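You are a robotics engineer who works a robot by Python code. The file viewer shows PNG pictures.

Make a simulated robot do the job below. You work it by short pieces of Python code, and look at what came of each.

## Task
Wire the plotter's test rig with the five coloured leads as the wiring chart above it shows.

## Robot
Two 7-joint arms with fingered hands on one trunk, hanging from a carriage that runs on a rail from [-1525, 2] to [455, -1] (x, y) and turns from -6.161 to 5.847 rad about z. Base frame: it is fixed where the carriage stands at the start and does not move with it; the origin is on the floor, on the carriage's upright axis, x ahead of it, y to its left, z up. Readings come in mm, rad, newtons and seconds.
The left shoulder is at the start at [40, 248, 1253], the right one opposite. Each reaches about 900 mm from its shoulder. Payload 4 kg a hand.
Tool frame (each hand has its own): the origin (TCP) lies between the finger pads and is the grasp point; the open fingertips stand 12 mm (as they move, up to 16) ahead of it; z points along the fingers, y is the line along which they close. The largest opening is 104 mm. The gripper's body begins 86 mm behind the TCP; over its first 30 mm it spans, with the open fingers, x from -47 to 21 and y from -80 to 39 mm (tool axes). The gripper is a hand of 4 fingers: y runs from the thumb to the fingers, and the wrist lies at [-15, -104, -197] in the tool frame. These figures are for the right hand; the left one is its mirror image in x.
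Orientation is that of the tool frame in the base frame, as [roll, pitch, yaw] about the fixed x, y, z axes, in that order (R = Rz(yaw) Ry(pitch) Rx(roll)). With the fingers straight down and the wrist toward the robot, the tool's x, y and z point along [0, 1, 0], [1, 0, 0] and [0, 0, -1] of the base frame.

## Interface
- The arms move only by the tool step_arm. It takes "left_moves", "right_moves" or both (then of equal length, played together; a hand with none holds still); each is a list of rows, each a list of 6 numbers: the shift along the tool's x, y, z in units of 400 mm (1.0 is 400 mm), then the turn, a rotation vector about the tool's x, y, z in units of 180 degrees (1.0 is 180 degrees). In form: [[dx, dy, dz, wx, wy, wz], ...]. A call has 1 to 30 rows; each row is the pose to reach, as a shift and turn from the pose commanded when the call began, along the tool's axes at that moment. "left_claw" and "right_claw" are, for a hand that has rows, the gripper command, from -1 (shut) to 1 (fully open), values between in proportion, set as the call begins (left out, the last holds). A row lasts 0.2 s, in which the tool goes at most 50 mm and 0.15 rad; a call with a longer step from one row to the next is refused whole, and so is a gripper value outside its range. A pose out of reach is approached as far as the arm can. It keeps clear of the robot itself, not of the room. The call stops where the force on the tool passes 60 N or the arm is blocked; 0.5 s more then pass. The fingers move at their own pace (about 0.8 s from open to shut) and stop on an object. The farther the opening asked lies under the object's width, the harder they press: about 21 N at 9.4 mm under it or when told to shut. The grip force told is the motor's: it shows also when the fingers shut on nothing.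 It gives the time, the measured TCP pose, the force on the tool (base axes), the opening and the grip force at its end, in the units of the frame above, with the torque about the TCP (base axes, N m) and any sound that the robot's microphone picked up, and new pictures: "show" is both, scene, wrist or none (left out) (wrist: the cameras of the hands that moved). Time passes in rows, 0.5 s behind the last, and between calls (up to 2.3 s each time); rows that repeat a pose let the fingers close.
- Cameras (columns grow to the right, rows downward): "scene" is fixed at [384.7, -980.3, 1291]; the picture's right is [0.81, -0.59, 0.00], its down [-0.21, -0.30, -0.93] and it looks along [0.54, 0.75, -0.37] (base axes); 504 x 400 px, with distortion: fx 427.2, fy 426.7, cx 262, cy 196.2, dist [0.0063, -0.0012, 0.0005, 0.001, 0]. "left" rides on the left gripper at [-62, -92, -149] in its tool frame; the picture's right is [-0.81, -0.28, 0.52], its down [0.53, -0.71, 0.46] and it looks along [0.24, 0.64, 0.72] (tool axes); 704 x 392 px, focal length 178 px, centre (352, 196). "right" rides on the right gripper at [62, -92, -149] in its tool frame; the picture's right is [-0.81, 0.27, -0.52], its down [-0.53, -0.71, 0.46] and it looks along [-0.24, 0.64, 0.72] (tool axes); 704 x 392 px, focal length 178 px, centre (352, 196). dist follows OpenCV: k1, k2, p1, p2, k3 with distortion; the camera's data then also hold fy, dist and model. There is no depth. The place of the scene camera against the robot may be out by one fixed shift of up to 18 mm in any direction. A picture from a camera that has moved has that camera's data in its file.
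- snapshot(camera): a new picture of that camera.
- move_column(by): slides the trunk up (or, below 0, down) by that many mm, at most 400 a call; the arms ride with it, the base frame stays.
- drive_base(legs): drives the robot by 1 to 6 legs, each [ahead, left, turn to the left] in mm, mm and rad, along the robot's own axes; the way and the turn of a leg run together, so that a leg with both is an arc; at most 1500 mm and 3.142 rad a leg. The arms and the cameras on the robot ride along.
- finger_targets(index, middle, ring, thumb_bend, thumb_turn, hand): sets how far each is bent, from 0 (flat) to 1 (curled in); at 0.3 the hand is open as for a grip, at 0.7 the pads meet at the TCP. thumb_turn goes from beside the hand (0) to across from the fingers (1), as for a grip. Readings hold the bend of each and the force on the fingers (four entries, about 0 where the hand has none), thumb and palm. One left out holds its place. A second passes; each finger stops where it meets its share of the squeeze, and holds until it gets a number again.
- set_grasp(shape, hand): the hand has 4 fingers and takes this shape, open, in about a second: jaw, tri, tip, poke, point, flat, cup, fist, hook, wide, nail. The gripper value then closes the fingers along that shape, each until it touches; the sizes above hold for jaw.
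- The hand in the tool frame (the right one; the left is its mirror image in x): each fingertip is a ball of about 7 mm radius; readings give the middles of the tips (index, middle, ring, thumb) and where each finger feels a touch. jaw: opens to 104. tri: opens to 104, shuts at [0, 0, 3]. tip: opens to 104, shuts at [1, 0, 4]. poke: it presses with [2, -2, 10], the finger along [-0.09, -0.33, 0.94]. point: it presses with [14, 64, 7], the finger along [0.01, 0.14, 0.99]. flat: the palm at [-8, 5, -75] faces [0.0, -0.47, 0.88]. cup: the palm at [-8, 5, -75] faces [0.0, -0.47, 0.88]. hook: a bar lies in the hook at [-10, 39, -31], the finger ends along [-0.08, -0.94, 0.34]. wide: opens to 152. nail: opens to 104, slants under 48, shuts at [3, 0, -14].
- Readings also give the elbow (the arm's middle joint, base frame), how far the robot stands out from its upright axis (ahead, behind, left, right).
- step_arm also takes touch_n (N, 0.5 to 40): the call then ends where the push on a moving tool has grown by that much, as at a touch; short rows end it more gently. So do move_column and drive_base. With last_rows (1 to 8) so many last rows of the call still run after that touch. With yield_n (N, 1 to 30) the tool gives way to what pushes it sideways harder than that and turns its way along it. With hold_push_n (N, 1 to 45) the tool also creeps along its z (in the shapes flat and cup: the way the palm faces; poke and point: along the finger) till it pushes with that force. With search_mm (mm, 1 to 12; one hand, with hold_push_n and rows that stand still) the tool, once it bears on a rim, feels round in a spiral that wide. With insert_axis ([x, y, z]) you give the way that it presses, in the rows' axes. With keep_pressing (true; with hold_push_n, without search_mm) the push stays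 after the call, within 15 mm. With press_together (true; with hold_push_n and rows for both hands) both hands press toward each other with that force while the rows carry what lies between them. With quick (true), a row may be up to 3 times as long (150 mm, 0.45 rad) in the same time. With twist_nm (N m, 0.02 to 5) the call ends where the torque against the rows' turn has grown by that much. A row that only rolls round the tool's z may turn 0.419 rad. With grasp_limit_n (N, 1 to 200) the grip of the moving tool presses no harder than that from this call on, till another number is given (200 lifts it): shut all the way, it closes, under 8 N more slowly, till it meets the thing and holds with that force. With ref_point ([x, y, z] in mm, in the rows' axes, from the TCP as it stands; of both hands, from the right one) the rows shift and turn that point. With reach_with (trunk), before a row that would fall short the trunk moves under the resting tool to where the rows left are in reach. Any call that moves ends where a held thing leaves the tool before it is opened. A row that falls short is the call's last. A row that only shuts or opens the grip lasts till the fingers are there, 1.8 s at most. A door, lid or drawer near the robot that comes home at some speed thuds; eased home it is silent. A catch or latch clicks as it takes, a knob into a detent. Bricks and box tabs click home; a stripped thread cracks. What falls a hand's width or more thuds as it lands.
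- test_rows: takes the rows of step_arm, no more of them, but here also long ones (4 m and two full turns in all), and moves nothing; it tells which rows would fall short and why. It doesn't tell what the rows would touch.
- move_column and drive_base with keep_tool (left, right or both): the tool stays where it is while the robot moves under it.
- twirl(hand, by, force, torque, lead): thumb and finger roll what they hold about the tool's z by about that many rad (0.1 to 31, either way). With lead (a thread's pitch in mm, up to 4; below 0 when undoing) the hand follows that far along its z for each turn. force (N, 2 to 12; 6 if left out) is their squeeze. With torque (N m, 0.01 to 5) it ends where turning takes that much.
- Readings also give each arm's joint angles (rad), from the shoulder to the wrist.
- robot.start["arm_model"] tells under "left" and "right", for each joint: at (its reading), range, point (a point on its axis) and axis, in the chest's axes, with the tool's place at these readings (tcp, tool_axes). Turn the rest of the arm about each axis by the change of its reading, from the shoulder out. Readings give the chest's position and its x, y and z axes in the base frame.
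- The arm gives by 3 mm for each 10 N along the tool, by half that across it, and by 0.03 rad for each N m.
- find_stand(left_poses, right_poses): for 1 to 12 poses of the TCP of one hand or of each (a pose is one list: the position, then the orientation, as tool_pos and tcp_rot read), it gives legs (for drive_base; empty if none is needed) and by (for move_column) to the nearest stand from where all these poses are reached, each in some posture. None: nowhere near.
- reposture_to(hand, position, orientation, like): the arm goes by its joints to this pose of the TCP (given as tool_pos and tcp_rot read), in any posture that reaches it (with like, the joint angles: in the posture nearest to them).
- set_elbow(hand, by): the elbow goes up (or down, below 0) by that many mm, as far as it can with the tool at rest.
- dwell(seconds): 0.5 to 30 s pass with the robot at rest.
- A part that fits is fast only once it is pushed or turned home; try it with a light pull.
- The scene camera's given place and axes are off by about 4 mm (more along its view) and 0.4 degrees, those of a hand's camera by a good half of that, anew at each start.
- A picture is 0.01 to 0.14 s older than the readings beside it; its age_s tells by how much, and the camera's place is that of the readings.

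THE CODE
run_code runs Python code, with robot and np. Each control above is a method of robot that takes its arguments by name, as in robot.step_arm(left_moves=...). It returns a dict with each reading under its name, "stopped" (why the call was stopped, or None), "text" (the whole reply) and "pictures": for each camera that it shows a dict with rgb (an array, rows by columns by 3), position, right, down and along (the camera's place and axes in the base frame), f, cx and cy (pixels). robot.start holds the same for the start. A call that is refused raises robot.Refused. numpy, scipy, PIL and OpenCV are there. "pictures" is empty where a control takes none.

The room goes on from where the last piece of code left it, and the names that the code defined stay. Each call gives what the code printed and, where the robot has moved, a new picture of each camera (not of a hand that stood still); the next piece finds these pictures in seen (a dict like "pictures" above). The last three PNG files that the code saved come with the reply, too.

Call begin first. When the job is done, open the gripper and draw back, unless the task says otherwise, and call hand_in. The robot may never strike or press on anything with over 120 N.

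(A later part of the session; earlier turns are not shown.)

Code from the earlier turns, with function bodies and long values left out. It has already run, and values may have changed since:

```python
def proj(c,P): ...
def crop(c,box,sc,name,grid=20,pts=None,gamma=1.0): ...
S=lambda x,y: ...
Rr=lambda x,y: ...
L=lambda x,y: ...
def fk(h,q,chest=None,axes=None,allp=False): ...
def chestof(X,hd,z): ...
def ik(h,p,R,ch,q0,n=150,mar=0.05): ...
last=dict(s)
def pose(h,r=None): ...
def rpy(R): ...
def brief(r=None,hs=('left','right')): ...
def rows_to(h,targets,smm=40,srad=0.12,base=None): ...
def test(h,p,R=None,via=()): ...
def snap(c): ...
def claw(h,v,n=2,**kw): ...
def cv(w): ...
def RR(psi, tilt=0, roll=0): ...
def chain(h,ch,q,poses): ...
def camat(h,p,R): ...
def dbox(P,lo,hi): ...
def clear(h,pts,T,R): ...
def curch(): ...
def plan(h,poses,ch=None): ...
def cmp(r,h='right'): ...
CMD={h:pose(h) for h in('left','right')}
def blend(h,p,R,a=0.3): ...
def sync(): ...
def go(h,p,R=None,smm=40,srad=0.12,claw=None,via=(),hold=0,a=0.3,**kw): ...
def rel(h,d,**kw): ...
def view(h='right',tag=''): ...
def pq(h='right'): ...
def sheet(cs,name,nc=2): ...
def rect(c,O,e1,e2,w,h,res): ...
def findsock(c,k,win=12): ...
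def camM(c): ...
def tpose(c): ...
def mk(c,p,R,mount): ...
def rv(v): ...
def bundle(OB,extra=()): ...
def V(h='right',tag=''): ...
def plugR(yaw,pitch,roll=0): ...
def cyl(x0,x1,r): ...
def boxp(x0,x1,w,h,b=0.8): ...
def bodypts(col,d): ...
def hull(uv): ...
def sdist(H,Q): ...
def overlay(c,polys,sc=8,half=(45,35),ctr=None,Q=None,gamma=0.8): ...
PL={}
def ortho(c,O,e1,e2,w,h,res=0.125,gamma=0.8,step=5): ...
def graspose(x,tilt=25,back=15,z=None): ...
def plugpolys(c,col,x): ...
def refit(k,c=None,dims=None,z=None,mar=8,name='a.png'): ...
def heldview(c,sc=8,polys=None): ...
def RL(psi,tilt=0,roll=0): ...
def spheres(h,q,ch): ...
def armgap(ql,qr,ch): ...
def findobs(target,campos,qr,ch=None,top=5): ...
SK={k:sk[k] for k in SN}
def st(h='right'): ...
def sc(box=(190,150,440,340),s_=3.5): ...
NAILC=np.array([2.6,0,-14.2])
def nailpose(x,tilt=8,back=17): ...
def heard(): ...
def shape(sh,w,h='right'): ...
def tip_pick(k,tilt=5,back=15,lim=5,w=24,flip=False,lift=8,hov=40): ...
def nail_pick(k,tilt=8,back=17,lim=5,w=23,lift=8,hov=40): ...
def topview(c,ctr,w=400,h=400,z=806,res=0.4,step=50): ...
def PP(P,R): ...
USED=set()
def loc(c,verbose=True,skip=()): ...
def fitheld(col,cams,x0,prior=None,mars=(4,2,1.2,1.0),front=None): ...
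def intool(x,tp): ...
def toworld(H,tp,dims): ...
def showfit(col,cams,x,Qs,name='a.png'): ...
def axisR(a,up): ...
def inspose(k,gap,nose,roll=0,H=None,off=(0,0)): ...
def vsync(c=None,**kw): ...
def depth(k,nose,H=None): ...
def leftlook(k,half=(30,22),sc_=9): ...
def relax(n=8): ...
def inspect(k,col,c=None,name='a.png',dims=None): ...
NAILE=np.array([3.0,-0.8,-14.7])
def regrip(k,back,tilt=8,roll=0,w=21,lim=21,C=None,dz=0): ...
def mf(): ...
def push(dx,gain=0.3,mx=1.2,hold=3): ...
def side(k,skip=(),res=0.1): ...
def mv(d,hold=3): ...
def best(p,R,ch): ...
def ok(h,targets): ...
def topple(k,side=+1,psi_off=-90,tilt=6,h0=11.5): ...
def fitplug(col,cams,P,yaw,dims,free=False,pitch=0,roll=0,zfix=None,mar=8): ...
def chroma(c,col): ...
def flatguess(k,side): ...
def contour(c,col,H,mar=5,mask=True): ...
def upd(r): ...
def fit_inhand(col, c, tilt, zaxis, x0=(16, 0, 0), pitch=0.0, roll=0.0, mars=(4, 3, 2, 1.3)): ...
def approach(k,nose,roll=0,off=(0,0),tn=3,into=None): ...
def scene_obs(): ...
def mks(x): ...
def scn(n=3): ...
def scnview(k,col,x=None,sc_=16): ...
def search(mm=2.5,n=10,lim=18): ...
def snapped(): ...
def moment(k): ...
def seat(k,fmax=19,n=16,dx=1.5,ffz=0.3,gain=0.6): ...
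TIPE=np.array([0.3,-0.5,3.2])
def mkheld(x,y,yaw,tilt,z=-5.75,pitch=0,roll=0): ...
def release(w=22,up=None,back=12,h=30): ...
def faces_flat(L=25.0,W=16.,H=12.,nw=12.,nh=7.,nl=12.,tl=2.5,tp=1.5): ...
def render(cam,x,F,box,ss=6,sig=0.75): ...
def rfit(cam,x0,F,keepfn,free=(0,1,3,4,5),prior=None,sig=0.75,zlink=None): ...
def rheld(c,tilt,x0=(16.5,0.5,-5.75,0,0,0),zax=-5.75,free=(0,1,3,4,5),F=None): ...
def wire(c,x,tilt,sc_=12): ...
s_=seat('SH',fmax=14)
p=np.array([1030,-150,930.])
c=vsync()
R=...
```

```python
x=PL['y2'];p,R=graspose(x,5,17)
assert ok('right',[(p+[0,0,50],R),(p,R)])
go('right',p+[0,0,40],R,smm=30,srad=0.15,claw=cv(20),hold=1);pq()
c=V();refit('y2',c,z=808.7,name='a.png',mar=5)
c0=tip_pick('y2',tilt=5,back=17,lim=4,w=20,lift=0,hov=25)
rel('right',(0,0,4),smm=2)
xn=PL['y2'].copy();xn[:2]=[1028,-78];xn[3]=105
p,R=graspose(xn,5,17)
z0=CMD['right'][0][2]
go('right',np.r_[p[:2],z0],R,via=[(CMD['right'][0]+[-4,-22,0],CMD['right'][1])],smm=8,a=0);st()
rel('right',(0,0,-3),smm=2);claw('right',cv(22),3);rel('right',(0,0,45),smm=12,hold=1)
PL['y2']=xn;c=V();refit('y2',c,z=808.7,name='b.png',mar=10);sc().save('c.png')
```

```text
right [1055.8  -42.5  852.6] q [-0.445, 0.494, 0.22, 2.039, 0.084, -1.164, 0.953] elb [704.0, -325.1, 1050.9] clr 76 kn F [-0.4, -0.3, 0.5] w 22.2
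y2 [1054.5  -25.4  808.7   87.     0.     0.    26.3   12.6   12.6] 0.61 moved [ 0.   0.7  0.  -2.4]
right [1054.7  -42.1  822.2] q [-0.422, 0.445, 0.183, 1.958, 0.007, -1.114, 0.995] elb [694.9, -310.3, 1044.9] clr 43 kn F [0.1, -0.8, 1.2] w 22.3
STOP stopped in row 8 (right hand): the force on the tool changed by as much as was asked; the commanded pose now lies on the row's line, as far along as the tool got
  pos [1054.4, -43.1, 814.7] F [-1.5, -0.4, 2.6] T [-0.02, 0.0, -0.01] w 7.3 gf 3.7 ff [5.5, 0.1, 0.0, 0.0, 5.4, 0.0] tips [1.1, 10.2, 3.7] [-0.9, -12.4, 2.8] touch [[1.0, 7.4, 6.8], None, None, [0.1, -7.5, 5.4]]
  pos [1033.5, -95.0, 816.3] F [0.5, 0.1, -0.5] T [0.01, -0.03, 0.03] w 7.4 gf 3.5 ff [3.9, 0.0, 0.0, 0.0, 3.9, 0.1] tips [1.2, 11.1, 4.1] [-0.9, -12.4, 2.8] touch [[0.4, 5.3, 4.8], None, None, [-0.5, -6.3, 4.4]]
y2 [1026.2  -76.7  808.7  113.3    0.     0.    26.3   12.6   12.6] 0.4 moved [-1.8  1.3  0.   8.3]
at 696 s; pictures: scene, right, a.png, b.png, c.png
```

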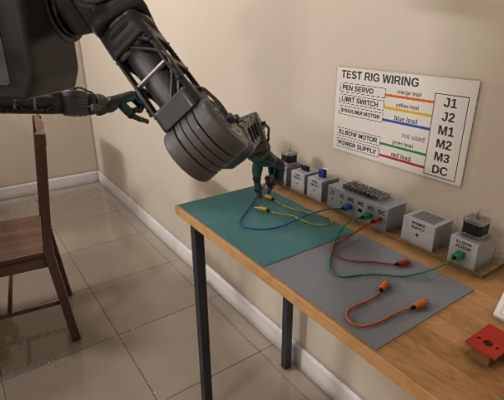

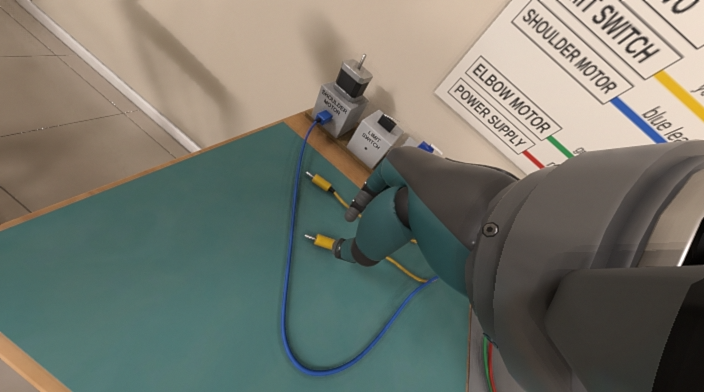

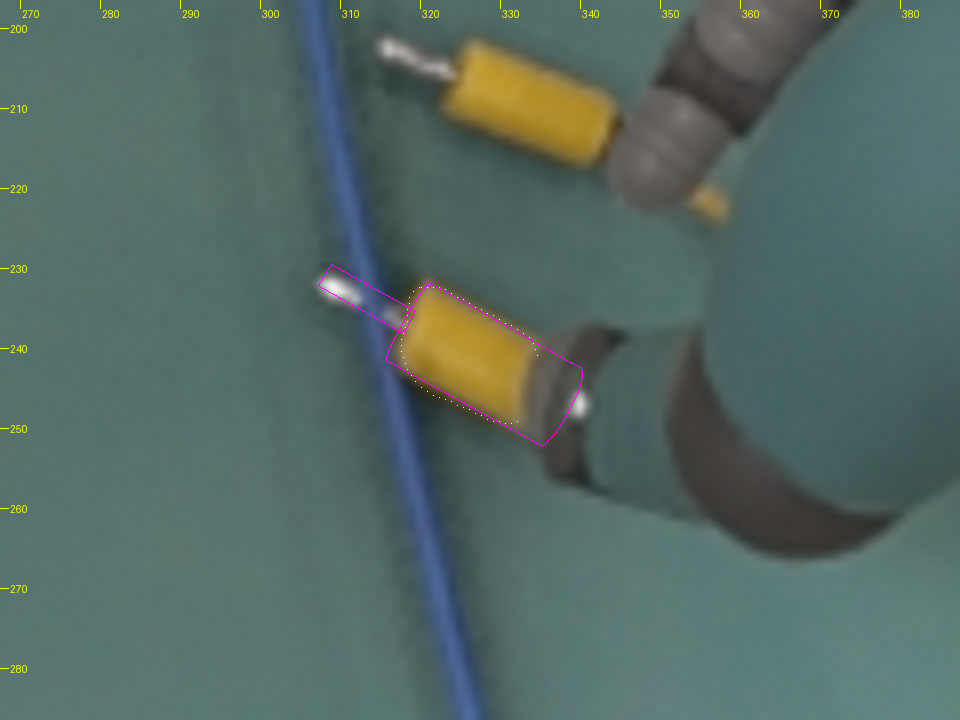

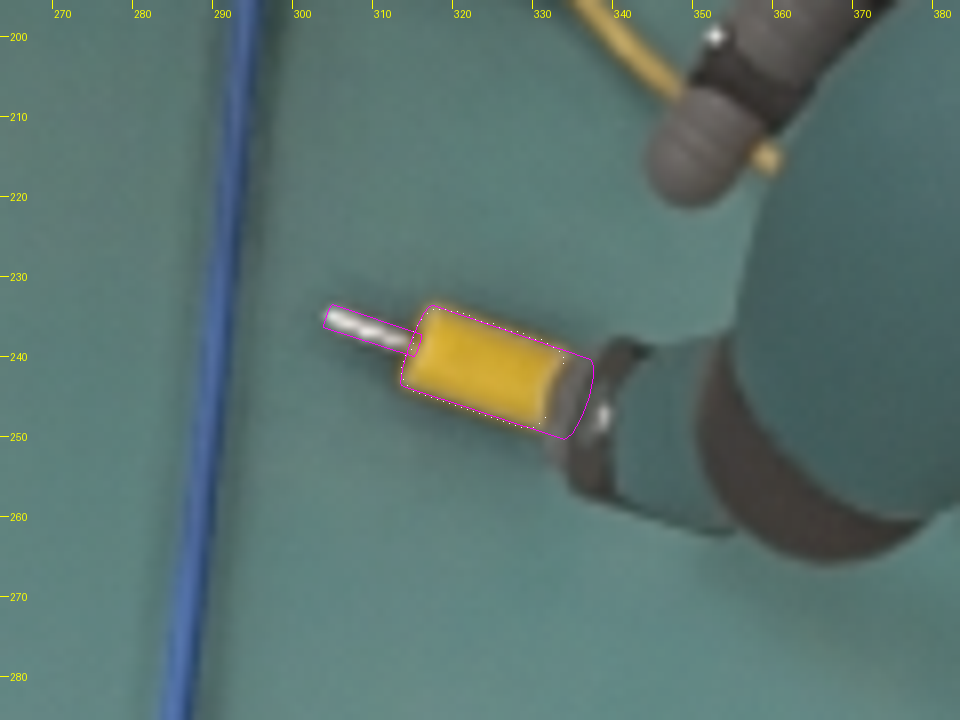

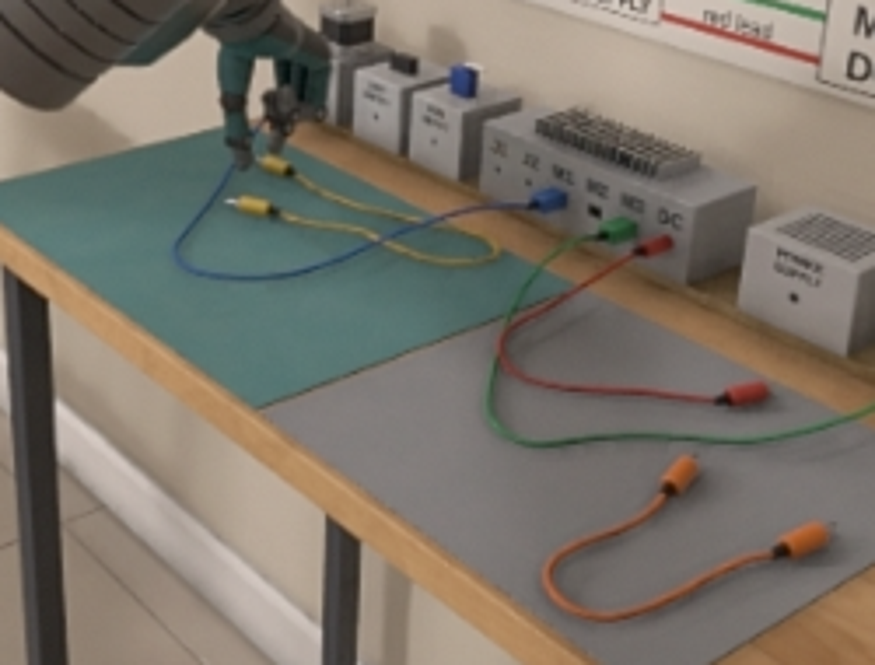

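```python
rel('right',(0,0,40),smm=20)
shape('nail',12);st()
R=RR(0,10,-24);Pp=lambda b,dz=0:(SK['J2']+[-b,0,dz]-R@NAILE,R)
via=[(np.array([1070,-170,900.]),RR(40,8,-8)),Pp(85,30)]
assert ok('right',via+[Pp(60),Pp(17)])
go('right',*Pp(85,8),via=via,smm=25,hold=1);pq();c=vsync()
go('right',*Pp(55),smm=8,touch_n=2,a=0);st()
s=scn();ims=[overlay(s,[],ctr=proj(s,SK['J2']+[-30,0,20]),sc=9,half=(45,35))]
go('right',*Pp(17),smm=2,touch_n=1.5,a=0);st();pq()
s=scn();ims.append(overlay(s,[],ctr=proj(s,SK['J2']+[-30,0,20]),sc=9,half=(45,35)));sheet(ims,'a.png')
c=V();overlay(c,[],ctr=(345,215),sc=8,half=(60,50)).save('b.png')
```

```text
pos [1031.1, -94.5, 898.2] F [0.4, -1.1, 0.2] T [-0.03, -0.01, 0.03] w 13.0 gf 0.2 ff [0.1, 0.0, 0.1, 0.0, 0.0, 0.0] tips [3.5, 13.6, -14.2] [1.7, -13.7, -15.1] touch [[3.3, 17.4, 12.1], None, None, [-2.0, -17.5, 11.0]]
right [1113.7 -231.8  829.8] q [-0.021, 0.283, 0.335, 1.44, -0.78, -1.785, 1.934] elb [744.7, -202.2, 1009.1] clr 51 cam F [0.3, 0.4, -0.2] w 13.0
loc right ['PS', 'J1', 'J2'] [ 0.13 -0.88 -0.24  0.91  0.09 -1.58] res 0.072
  vis-cmd [ 0.08 -0.95 -0.8 ] [ 0.5 -2.  -0.8]
  pos [1141.8, -232.6, 822.9] F [-0.2, -0.7, -0.3] T [0.01, 0.0, 0.01] w 13.0 gf 0.1 ff [0.1, 0.1, 0.0, 0.0, 0.0, 0.0] tips [3.5, 13.6, -14.2] [1.7, -13.7, -15.1] touch [[3.3, 17.4, 12.1], None, None, [-2.0, -17.5, 11.0]]
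STOP stopped in row 15 (right hand): the force on the tool changed by as much as was asked; the commanded pose now lies on the row's line, as far along as the tool got
  pos [1166.0, -231.5, 822.0] F [-0.3, 0.7, 0.3] T [0.03, -0.02, 0.01] w 13.1 gf 0.2 ff [0.4, 0.0, 0.0, 0.1, 0.1, 0.0] tips [3.4, 12.4, -14.5] [1.7, -13.7, -15.1] touch [[6.0, 26.4, -9.9], None, None, None]
right [1166.  -231.5  822. ] q [0.148, 0.356, 0.312, 1.183, -0.757, -1.703, 1.962] elb [795.4, -176.4, 1026.5] clr 15 kn F [-0.3, 0.7, 0.3] w 13.1
at 710 s; pictures: scene, right, a.png, b.png
```

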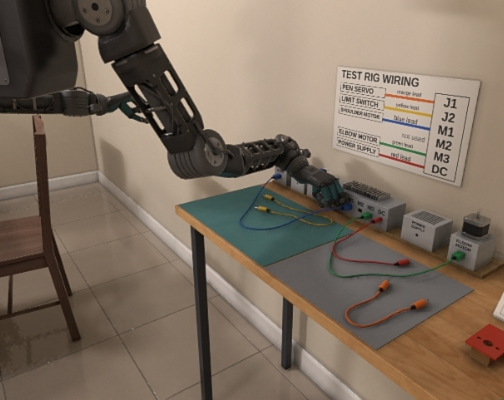

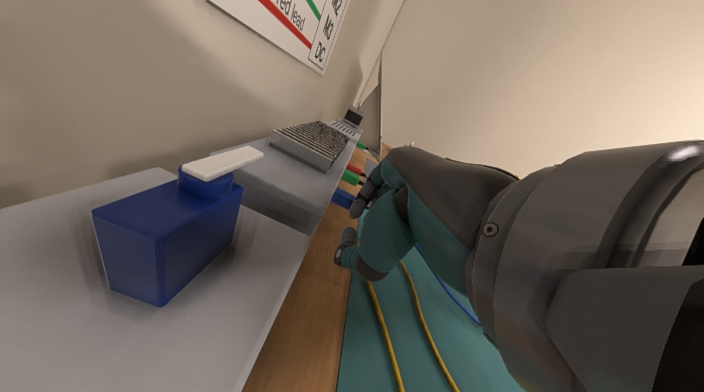

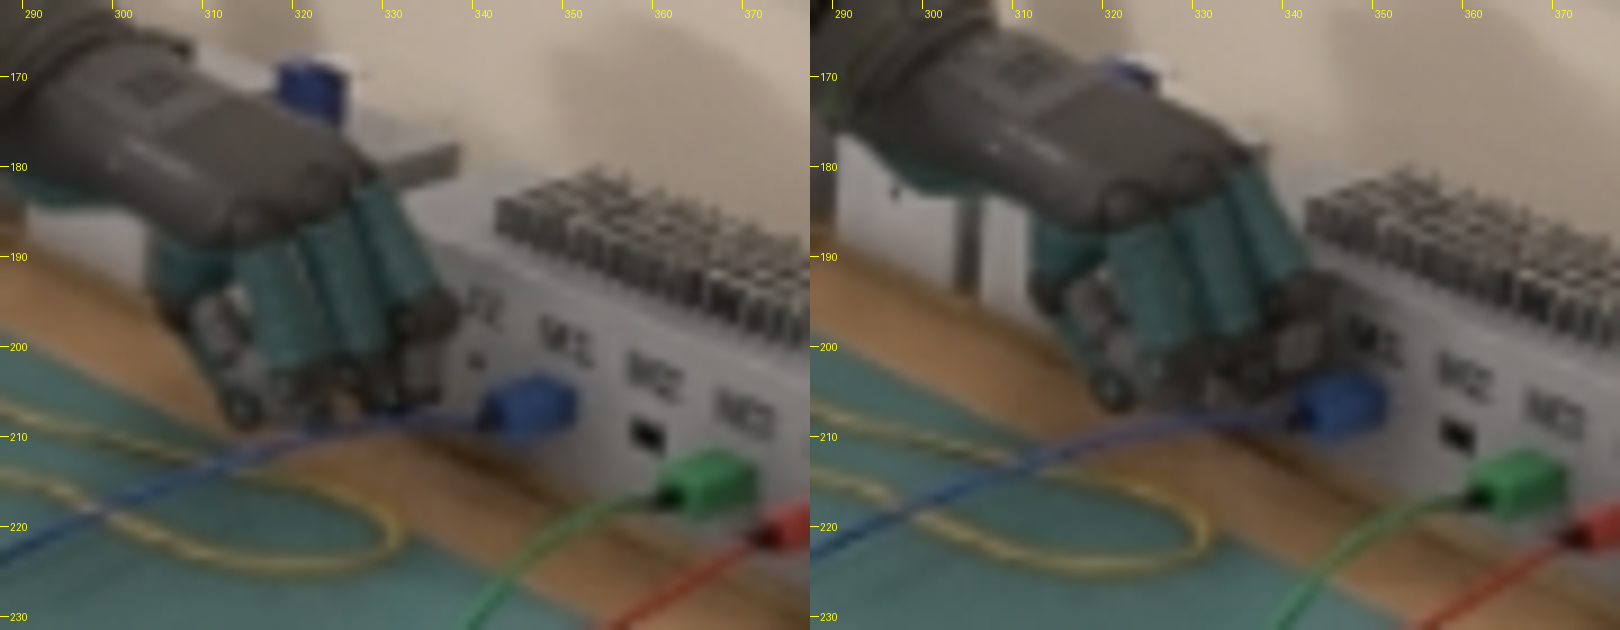

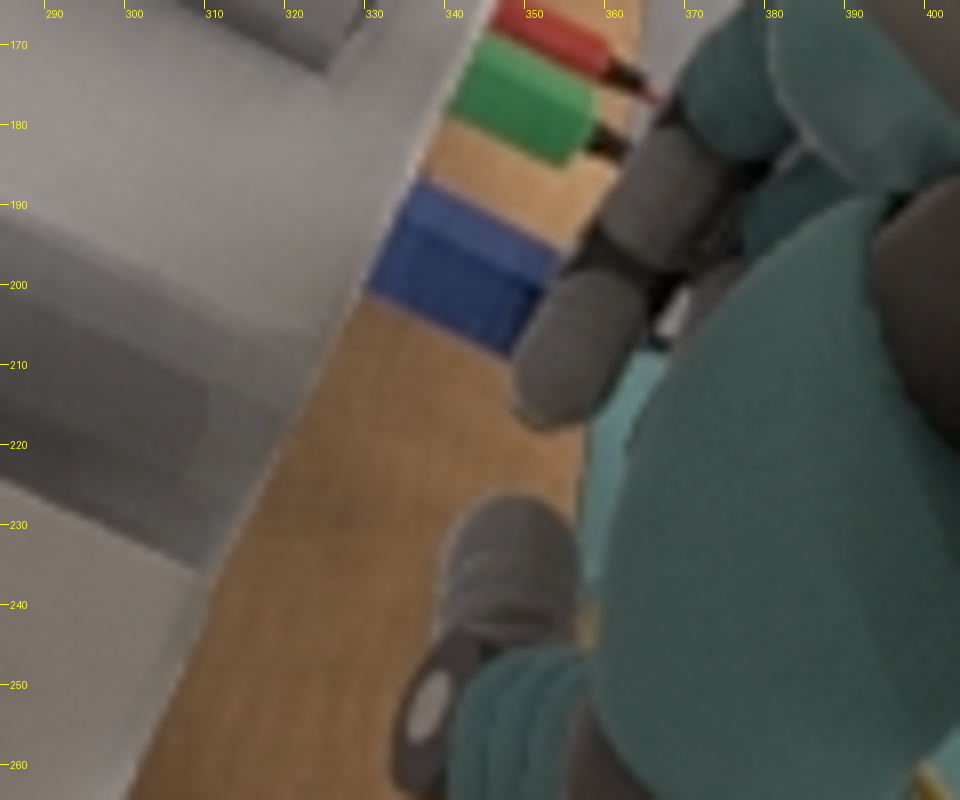

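```python
go('right',*Pp(50),smm=6,a=0)
C=np.array([3,-0.5,-13.7])
R=RR(0,12,-30);Pp=lambda b,dz=0:(SK['J2']+[-b,0,dz]-R@C,R)
assert ok('right',[Pp(50),Pp(15)])
go('right',*Pp(50),smm=5,srad=0.03,touch_n=2,a=0);st();print(last['right_fingertips'])
go('right',*Pp(16),smm=2,touch_n=1.5,a=0);st();pq()
s=scn();overlay(s,[],ctr=proj(s,SK['J2']+[-10,70,40]),sc=9,half=(65,45)).save('a.png')
c=V();overlay(c,[],ctr=(345,215),sc=8,half=(60,50)).save('b.png')
```

```text
pos [1147.3, -232.6, 824.1] F [0.3, 0.0, -0.4] T [-0.02, -0.01, -0.02] w 13.1 gf 0.0 ff [0.0, 0.0, 0.0, 0.0, 0.1, 0.0] tips [3.4, 12.4, -14.5] [1.7, -13.7, -15.1] touch [[6.0, 26.4, -9.9], None, None, None]
[[3.4, 12.4, -14.5], [-9.5, -3.4, -47.4], [-25.6, -6.3, -54.8], [1.7, -13.7, -15.1]]
  pos [1182.9, -232.9, 825.0] F [0.1, 0.4, -0.6] T [-0.02, -0.04, -0.01] w 13.1 gf 0.0 ff [0.0, 0.1, 0.0, 0.0, 0.1, 0.1] tips [3.4, 12.4, -14.5] [1.7, -13.7, -15.1] touch [[6.0, 26.4, -9.9], None, None, None]
right [1182.9 -232.9  825. ] q [0.211, 0.374, 0.253, 1.051, -0.85, -1.689, 2.037] elb [811.1, -168.1, 1035.0] clr 3 kn F [0.1, 0.4, -0.6] w 13.1
at 716 s; pictures: scene, right, a.png, b.png
```

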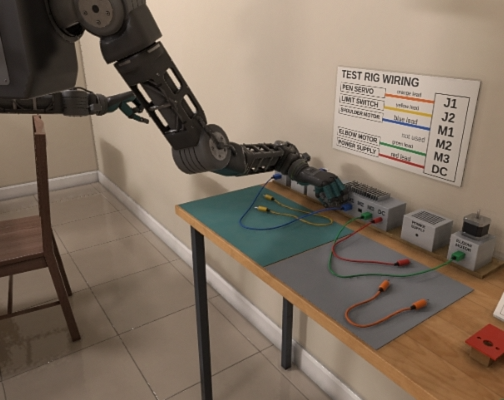

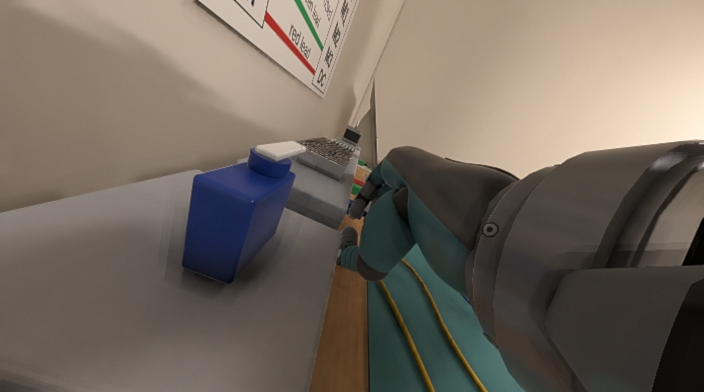

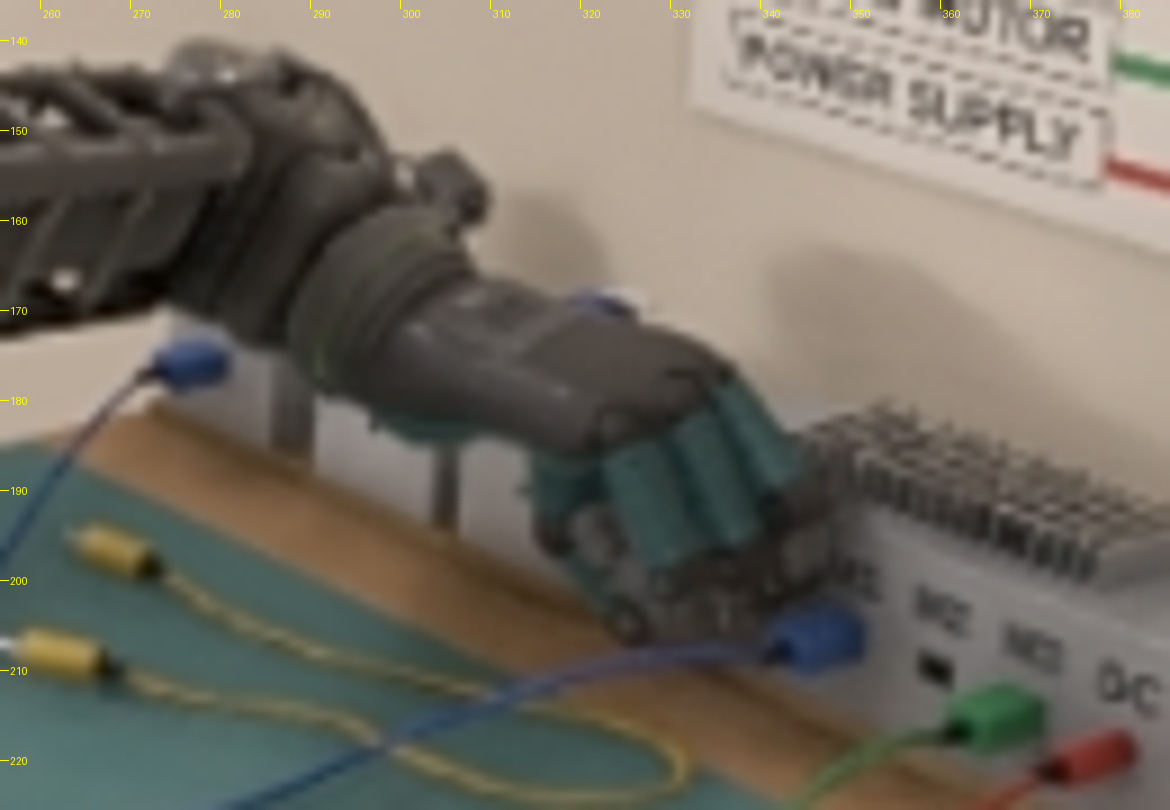

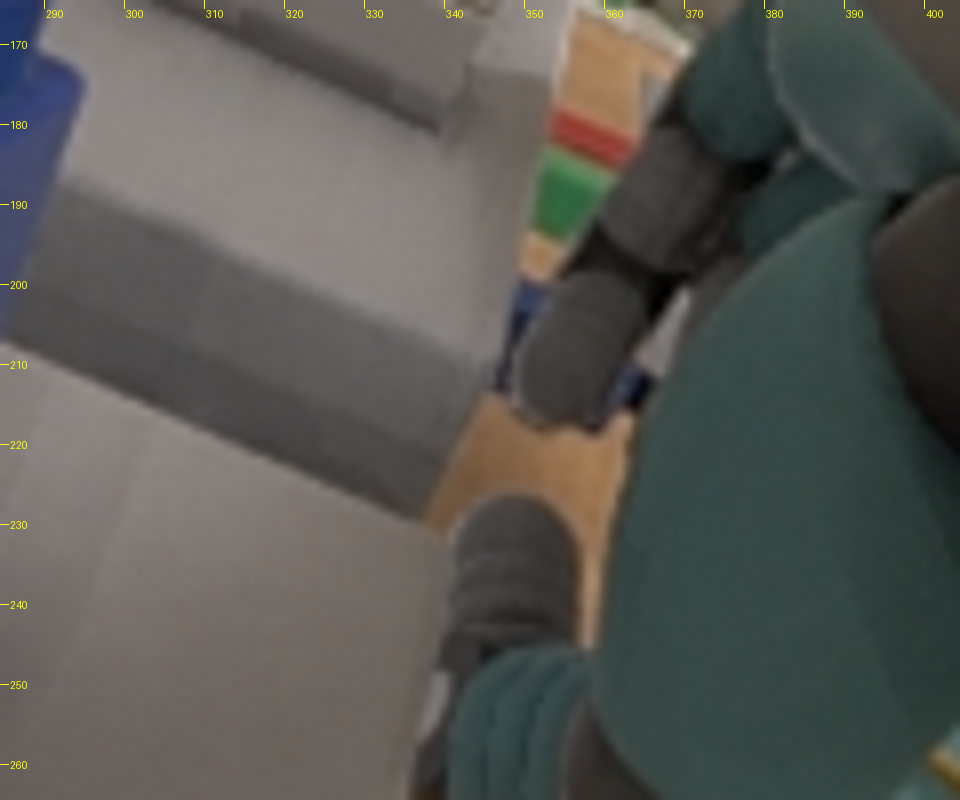

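```python
go('right',*Pp(85,30),via=[Pp(50,4)],smm=12)
p,R=nailpose(PL['y1'],12,18)
via=[(np.array([1080,-150,890.]),RR(40,10,-8))]
assert ok('right',via+[(p+[0,0,50],R),(p,R)])
go('right',p+[0,0,45],R,via=via,smm=25,srad=0.13,claw=cv(23),hold=1);pq()
c=V();refit('y1',c,z=808.7,name='a.png',mar=6)
```

```text
right [1099.3  -35.5  841. ] q [-0.419, 0.646, 0.222, 1.857, 0.37, -0.902, 0.841] elb [746.1, -340.8, 1075.6] clr 45 kn F [-0.4, -0.5, -1.1] w 22.8
y1 [1096.6  -16.1  808.7   98.7    0.     0.    26.3   12.6   12.6] 0.47 moved [-0.   1.5  0.   0.5]
at 722 s; pictures: scene, right, a.png
```

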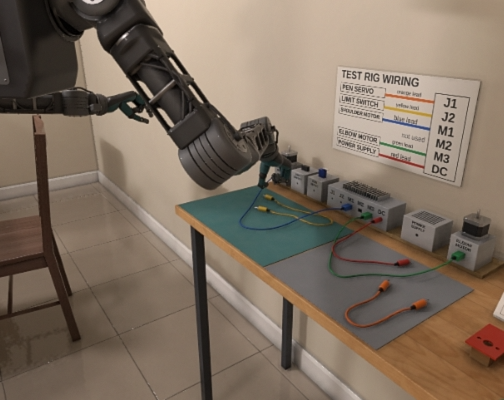

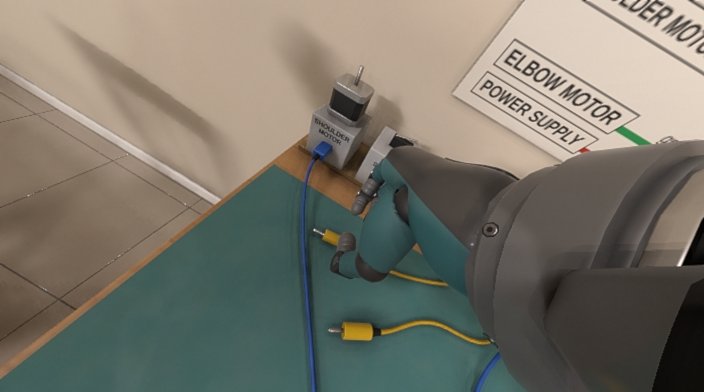

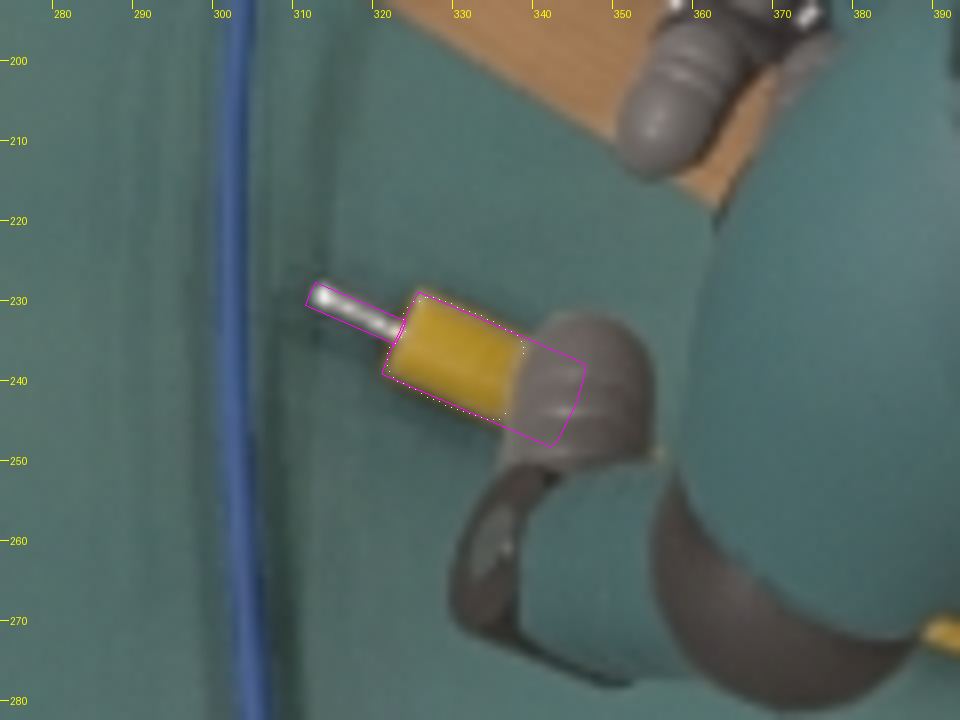

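```python
c0=nail_pick('y1',tilt=12,back=18,lim=5,w=23,lift=0,hov=25)
c1=V()
rel('right',(0,0,10),smm=4);st()
upd(robot.step_arm(right_moves=[[0]*6]*2,right_claw=-1,grasp_limit_n=10));st()
c=V();sheet([overlay(v_,[],ctr=(338,222),sc=10,half=(31,26)) for v_ in (c0,c1,c)],'a.png',nc=3)
```

```text
right [1099.5  -32.4  802.4] q [-0.379, 0.611, 0.164, 1.751, 0.337, -0.813, 0.82] elb [742.0, -326.2, 1065.4] clr 23 kn F [0.0, 0.1, 0.6] w 22.8
STOP stopped in row 7 (right hand): the force on the tool changed by as much as was asked; the commanded pose now lies on the row's line, as far along as the tool got
  pos [1099.3, -32.4, 796.1] F [1.3, 0.1, 0.2] T [-0.01, -0.01, -0.01] w 23.2 gf 0.1 ff [0.0, 0.0, 0.0, 0.2, 0.5, 0.0] tips [1.8, 17.5, -13.6] [2.7, -19.6, -14.7] touch [None, None, None, [-2.0, -21.4, -6.9]]
  pos [1099.6, -32.5, 794.1] F [-0.5, -0.6, 2.4] T [0.01, -0.01, 0.0] w 8.0 gf 4.9 ff [6.1, 0.0, 0.1, 0.0, 6.0, 0.0] tips [3.6, 10.0, -14.2] [3.5, -13.1, -16.4] touch [[2.9, 5.8, -12.2], None, None, [3.2, -7.5, -16.2]]
  pos [1100.5, -33.0, 803.5] F [0.2, -0.2, 0.7] T [0.01, 0.0, -0.02] w 7.6 gf 4.6 ff [4.4, 0.0, 0.1, 0.1, 4.6, 0.0] tips [3.6, 10.0, -14.2] [3.5, -13.1, -16.4] touch [[3.2, 5.3, -12.7], None, None, [3.2, -6.4, -15.2]]
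  pos [1100.7, -33.0, 803.4] F [0.0, -0.4, -1.3] T [0.01, 0.02, 0.0] w 6.7 gf 9.7 ff [8.0, 0.0, 0.1, 0.0, 8.3, 0.1] tips [5.4, 9.4, -14.2] [3.3, -13.1, -15.2] touch [[3.4, 3.9, -12.6], None, None, [2.8, -8.0, -15.2]]
at 729 s; pictures: scene, right, a.png
```

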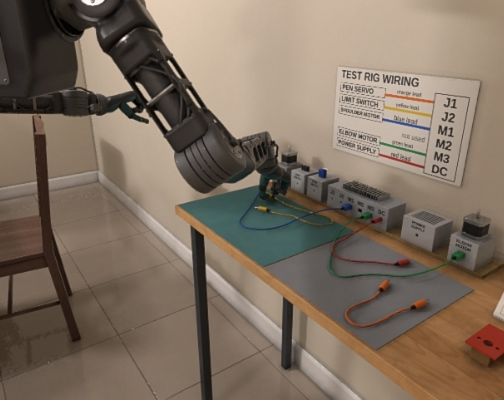

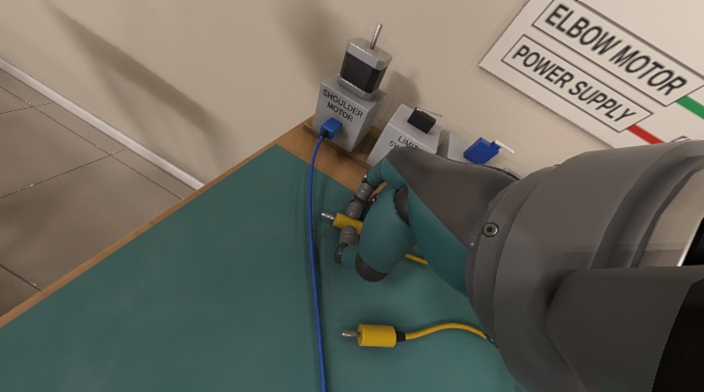

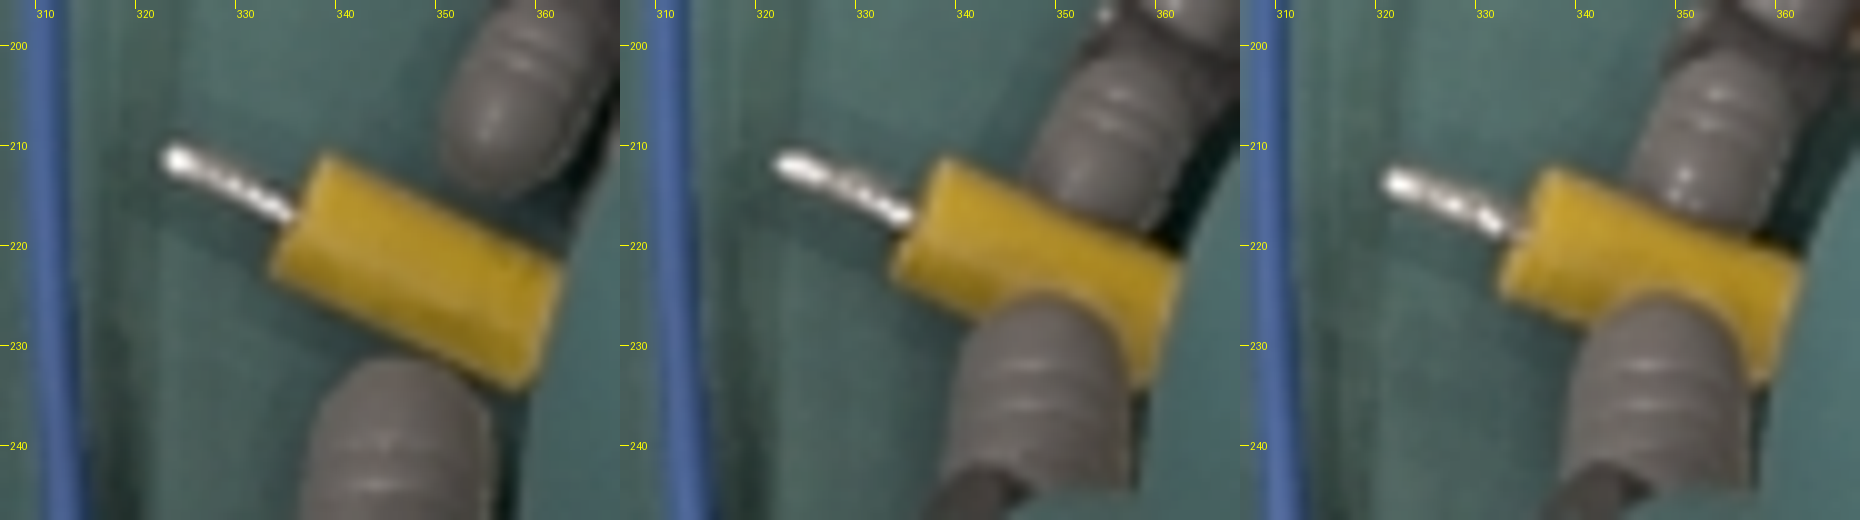

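```python
upd(robot.step_arm(right_moves=[[0]*6]*2,right_claw=-1,grasp_limit_n=13))
Hy0,im0,v0=fit_inhand('y',c1,12,14.4,x0=(20,0,0));Hy,im1,v1=fit_inhand('y',V(),12,14.4,x0=(20,0,0))
via=[(np.array([1095,-40,860.]),RR(95,12)),(np.array([1060,-40,940.]),RR(75,12))]
tp=(np.array([1040,-60,1010.]),RR(45,12,-5))
assert ok('right',via+[tp])
go('right',*tp,via=via,smm=14,srad=0.08,hold=1);st();heard()
c=V();Hy,im2,v2=fit_inhand('y',c,12,14.4,x0=(20,0,0));sheet([im0,im1,im2],'a.png',nc=3);sc((170,100,440,320),3.5).save('b.png')
```

```text
in hand [16.7  2.4 14.4  4.4  0.   0. ] mid y 1.5 axis y at pinch 1.1
  in hand [17.8  4.8 14.4  9.5  0.   0. ] mid y 2.8 axis y at pinch 1.9
  pos [1039.9, -60.8, 1007.7] F [-0.1, -1.1, -0.3] T [-0.02, -0.01, 0.01] w 4.5 gf 13.2 ff [11.4, 0.0, 0.0, 0.0, 10.8, 0.0] tips [3.6, 7.4, -13.3] [5.1, -13.3, -15.4] touch [[3.8, 3.7, -12.3], None, None, [3.4, -8.6, -12.8]]
  in hand [21.7  1.4 14.4 -6.3  0.   0. ] mid y 3.0 axis y at pinch 3.8
at 736 s; pictures: scene, right, a.png, b.png
```

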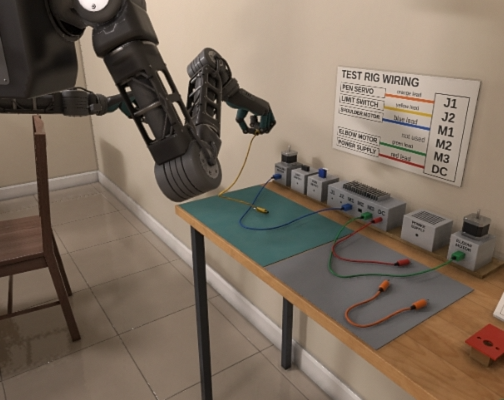

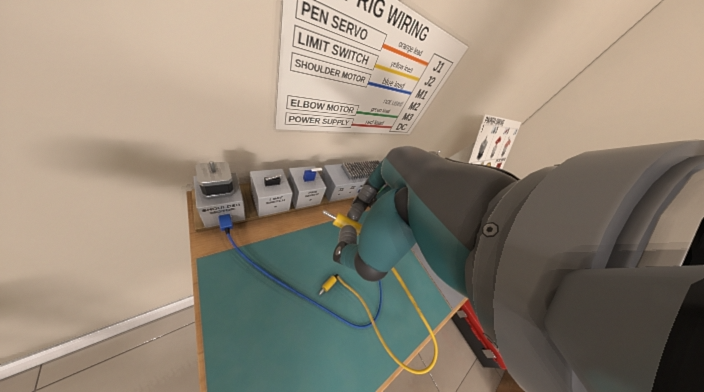

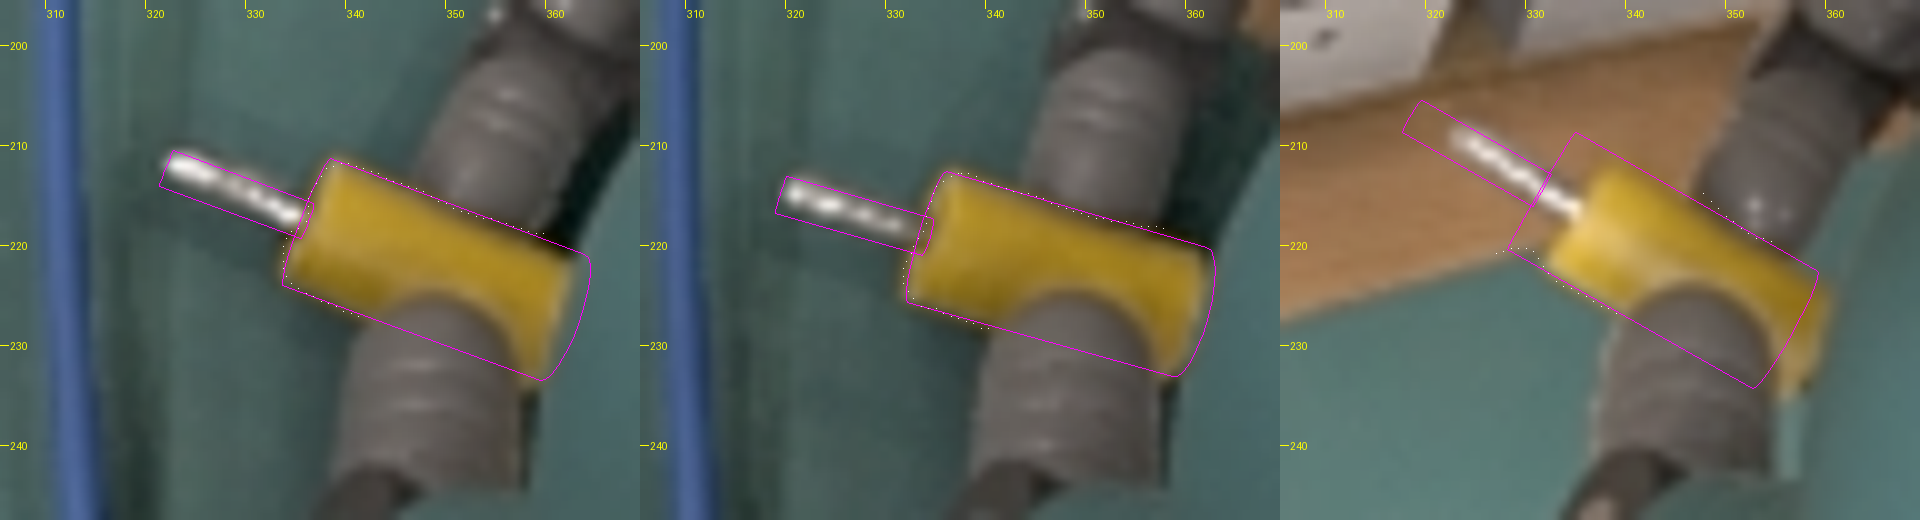

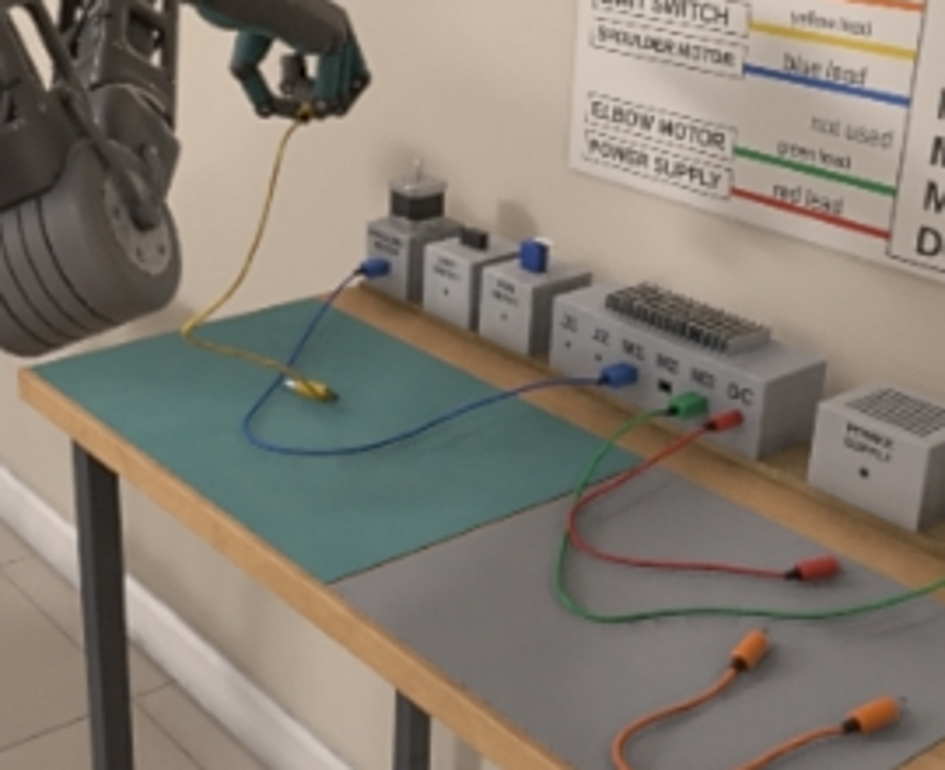

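```python
upd(robot.step_arm(right_moves=[[0]*6]*2,right_claw=-1,grasp_limit_n=10))
xn=PL['y1'].copy();xn[:2]=[1128,-175];xn[3]=0
p,R=nailpose(xn,12,18)
via=[(np.array([1050,-150,960.]),RR(15,12)),(np.array([1075,-185,880.]),RR(0,12))]
assert ok('right',via+[(p+[0,0,20],R),(p,R)])
go('right',p+[0,0,20],R,via=via,smm=14,srad=0.08,hold=1);st();heard();pq()
c=vsync();Hy,im2,v2=fit_inhand('y',c,12,14.4,x0=(18,0,0));s=scn()
sheet([im2,overlay(s,[],ctr=proj(s,p+[5,0,35]),sc=13,half=(25,20))],'a.png');sc((170,100,440,320),3.5).save('b.png')
```

```text
pos [1109.6, -175.5, 817.6] F [0.1, 0.3, 0.1] T [0.01, 0.0, 0.0] w 4.7 gf 10.1 ff [9.0, 0.0, 0.1, 0.0, 8.5, 0.1] tips [3.7, 7.6, -14.1] [2.5, -13.0, -14.7] touch [[3.0, 4.2, -12.2], None, None, [2.7, -8.0, -13.3]]
right [1109.6 -175.5  817.6] q [-0.061, 0.246, 0.408, 1.611, -0.426, -1.714, 1.967] elb [729.4, -202.0, 1008.5] clr 37 kn F [0.1, 0.3, 0.1] w 4.7
loc right ['PS', 'J1', 'J2'] [ 0.45  0.31 -0.81  0.42  0.25 -1.02] res 0.12
  vis-cmd [-0.62  0.04 -0.91] [ 0.4 -1.7 -0.3]
  in hand [17.2  4.2 14.4  0.8  0.   0. ] mid y 2.7 axis y at pinch 3.9
at 745 s; pictures: scene, right, a.png, b.png
```

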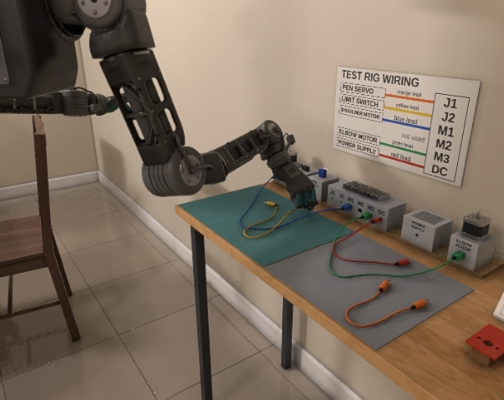

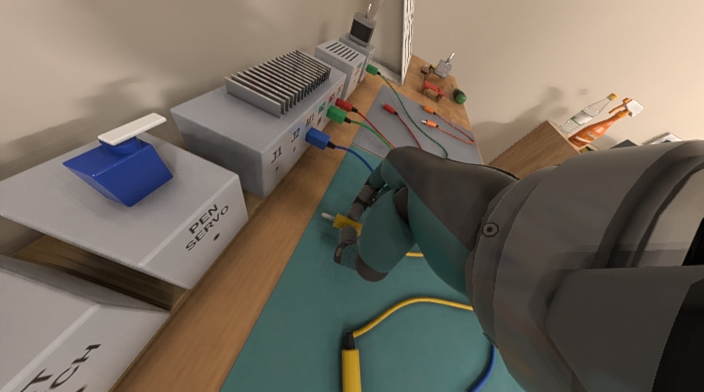

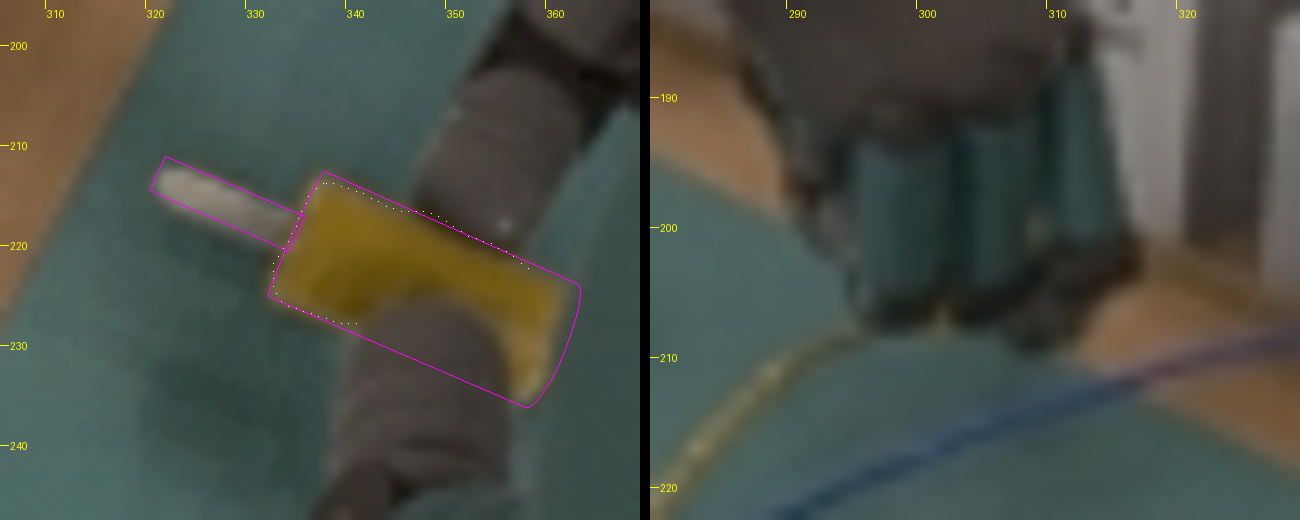

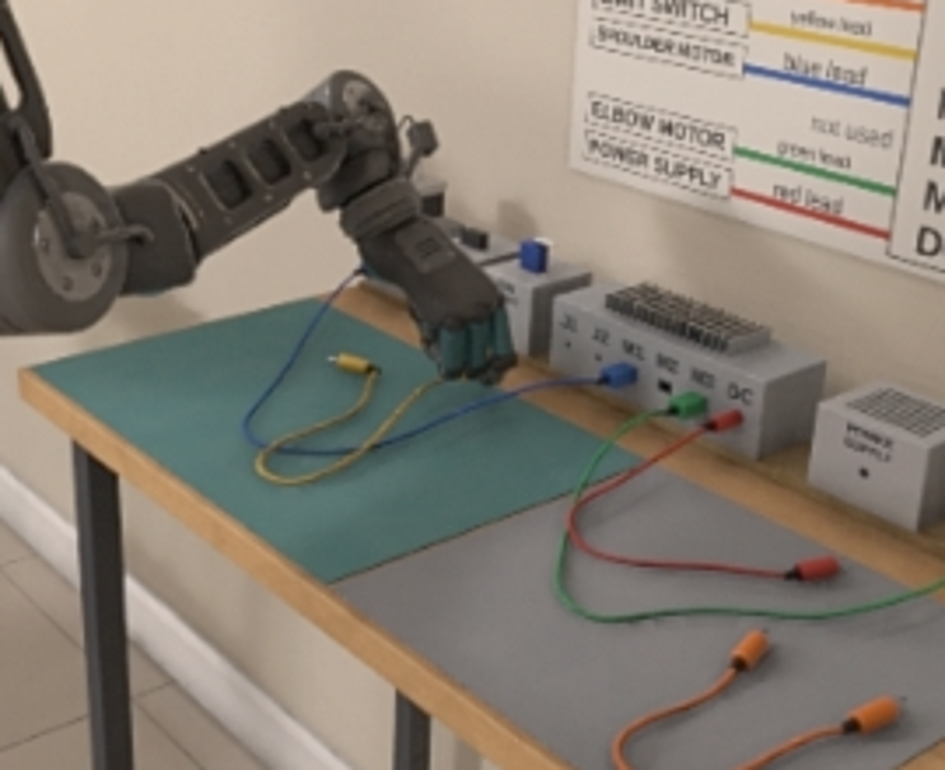

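```python
go('right',p+[0,0,-6],R,smm=1.5,touch_n=2.5);st()
claw('right',cv(23),4);st();sync()
rel('right',(0,0,8),smm=4,hold=1)
PL['y1']=xn;PL['y1'][1]+=3;c=V();refit('y1',c,z=808.7,name='a.png',mar=6)
```

```text
STOP stopped in row 16 (right hand): the force on the tool changed by as much as was asked; the commanded pose now lies on the row's line, as far along as the tool got
  pos [1110.7, -174.9, 796.7] F [-0.4, 0.3, 0.6] T [0.0, 0.01, -0.01] w 5.0 gf 10.1 ff [9.7, 0.0, 0.1, 0.1, 8.9, 0.0] tips [3.7, 7.6, -14.1] [2.5, -13.0, -14.7] touch [[2.3, 3.6, -11.8], None, None, [3.3, -8.4, -13.3]]
  pos [1110.7, -174.9, 796.6] F [0.3, -0.2, -0.7] T [0.01, -0.02, -0.01] w 23.5 gf 0.0 ff [0.0, 0.1, 0.1, 0.0, 0.1, 0.0] tips [1.7, 19.8, -14.4] [2.2, -20.1, -15.0] touch [[2.3, 3.6, -11.8], None, None, [3.3, -8.4, -13.3]]
y1 [1127.9 -170.2  808.7   10.     0.     0.    26.3   12.6   12.6] 0.75 moved [-0.1  1.8  0.  10. ]
at 751 s; pictures: scene, right, a.png
```

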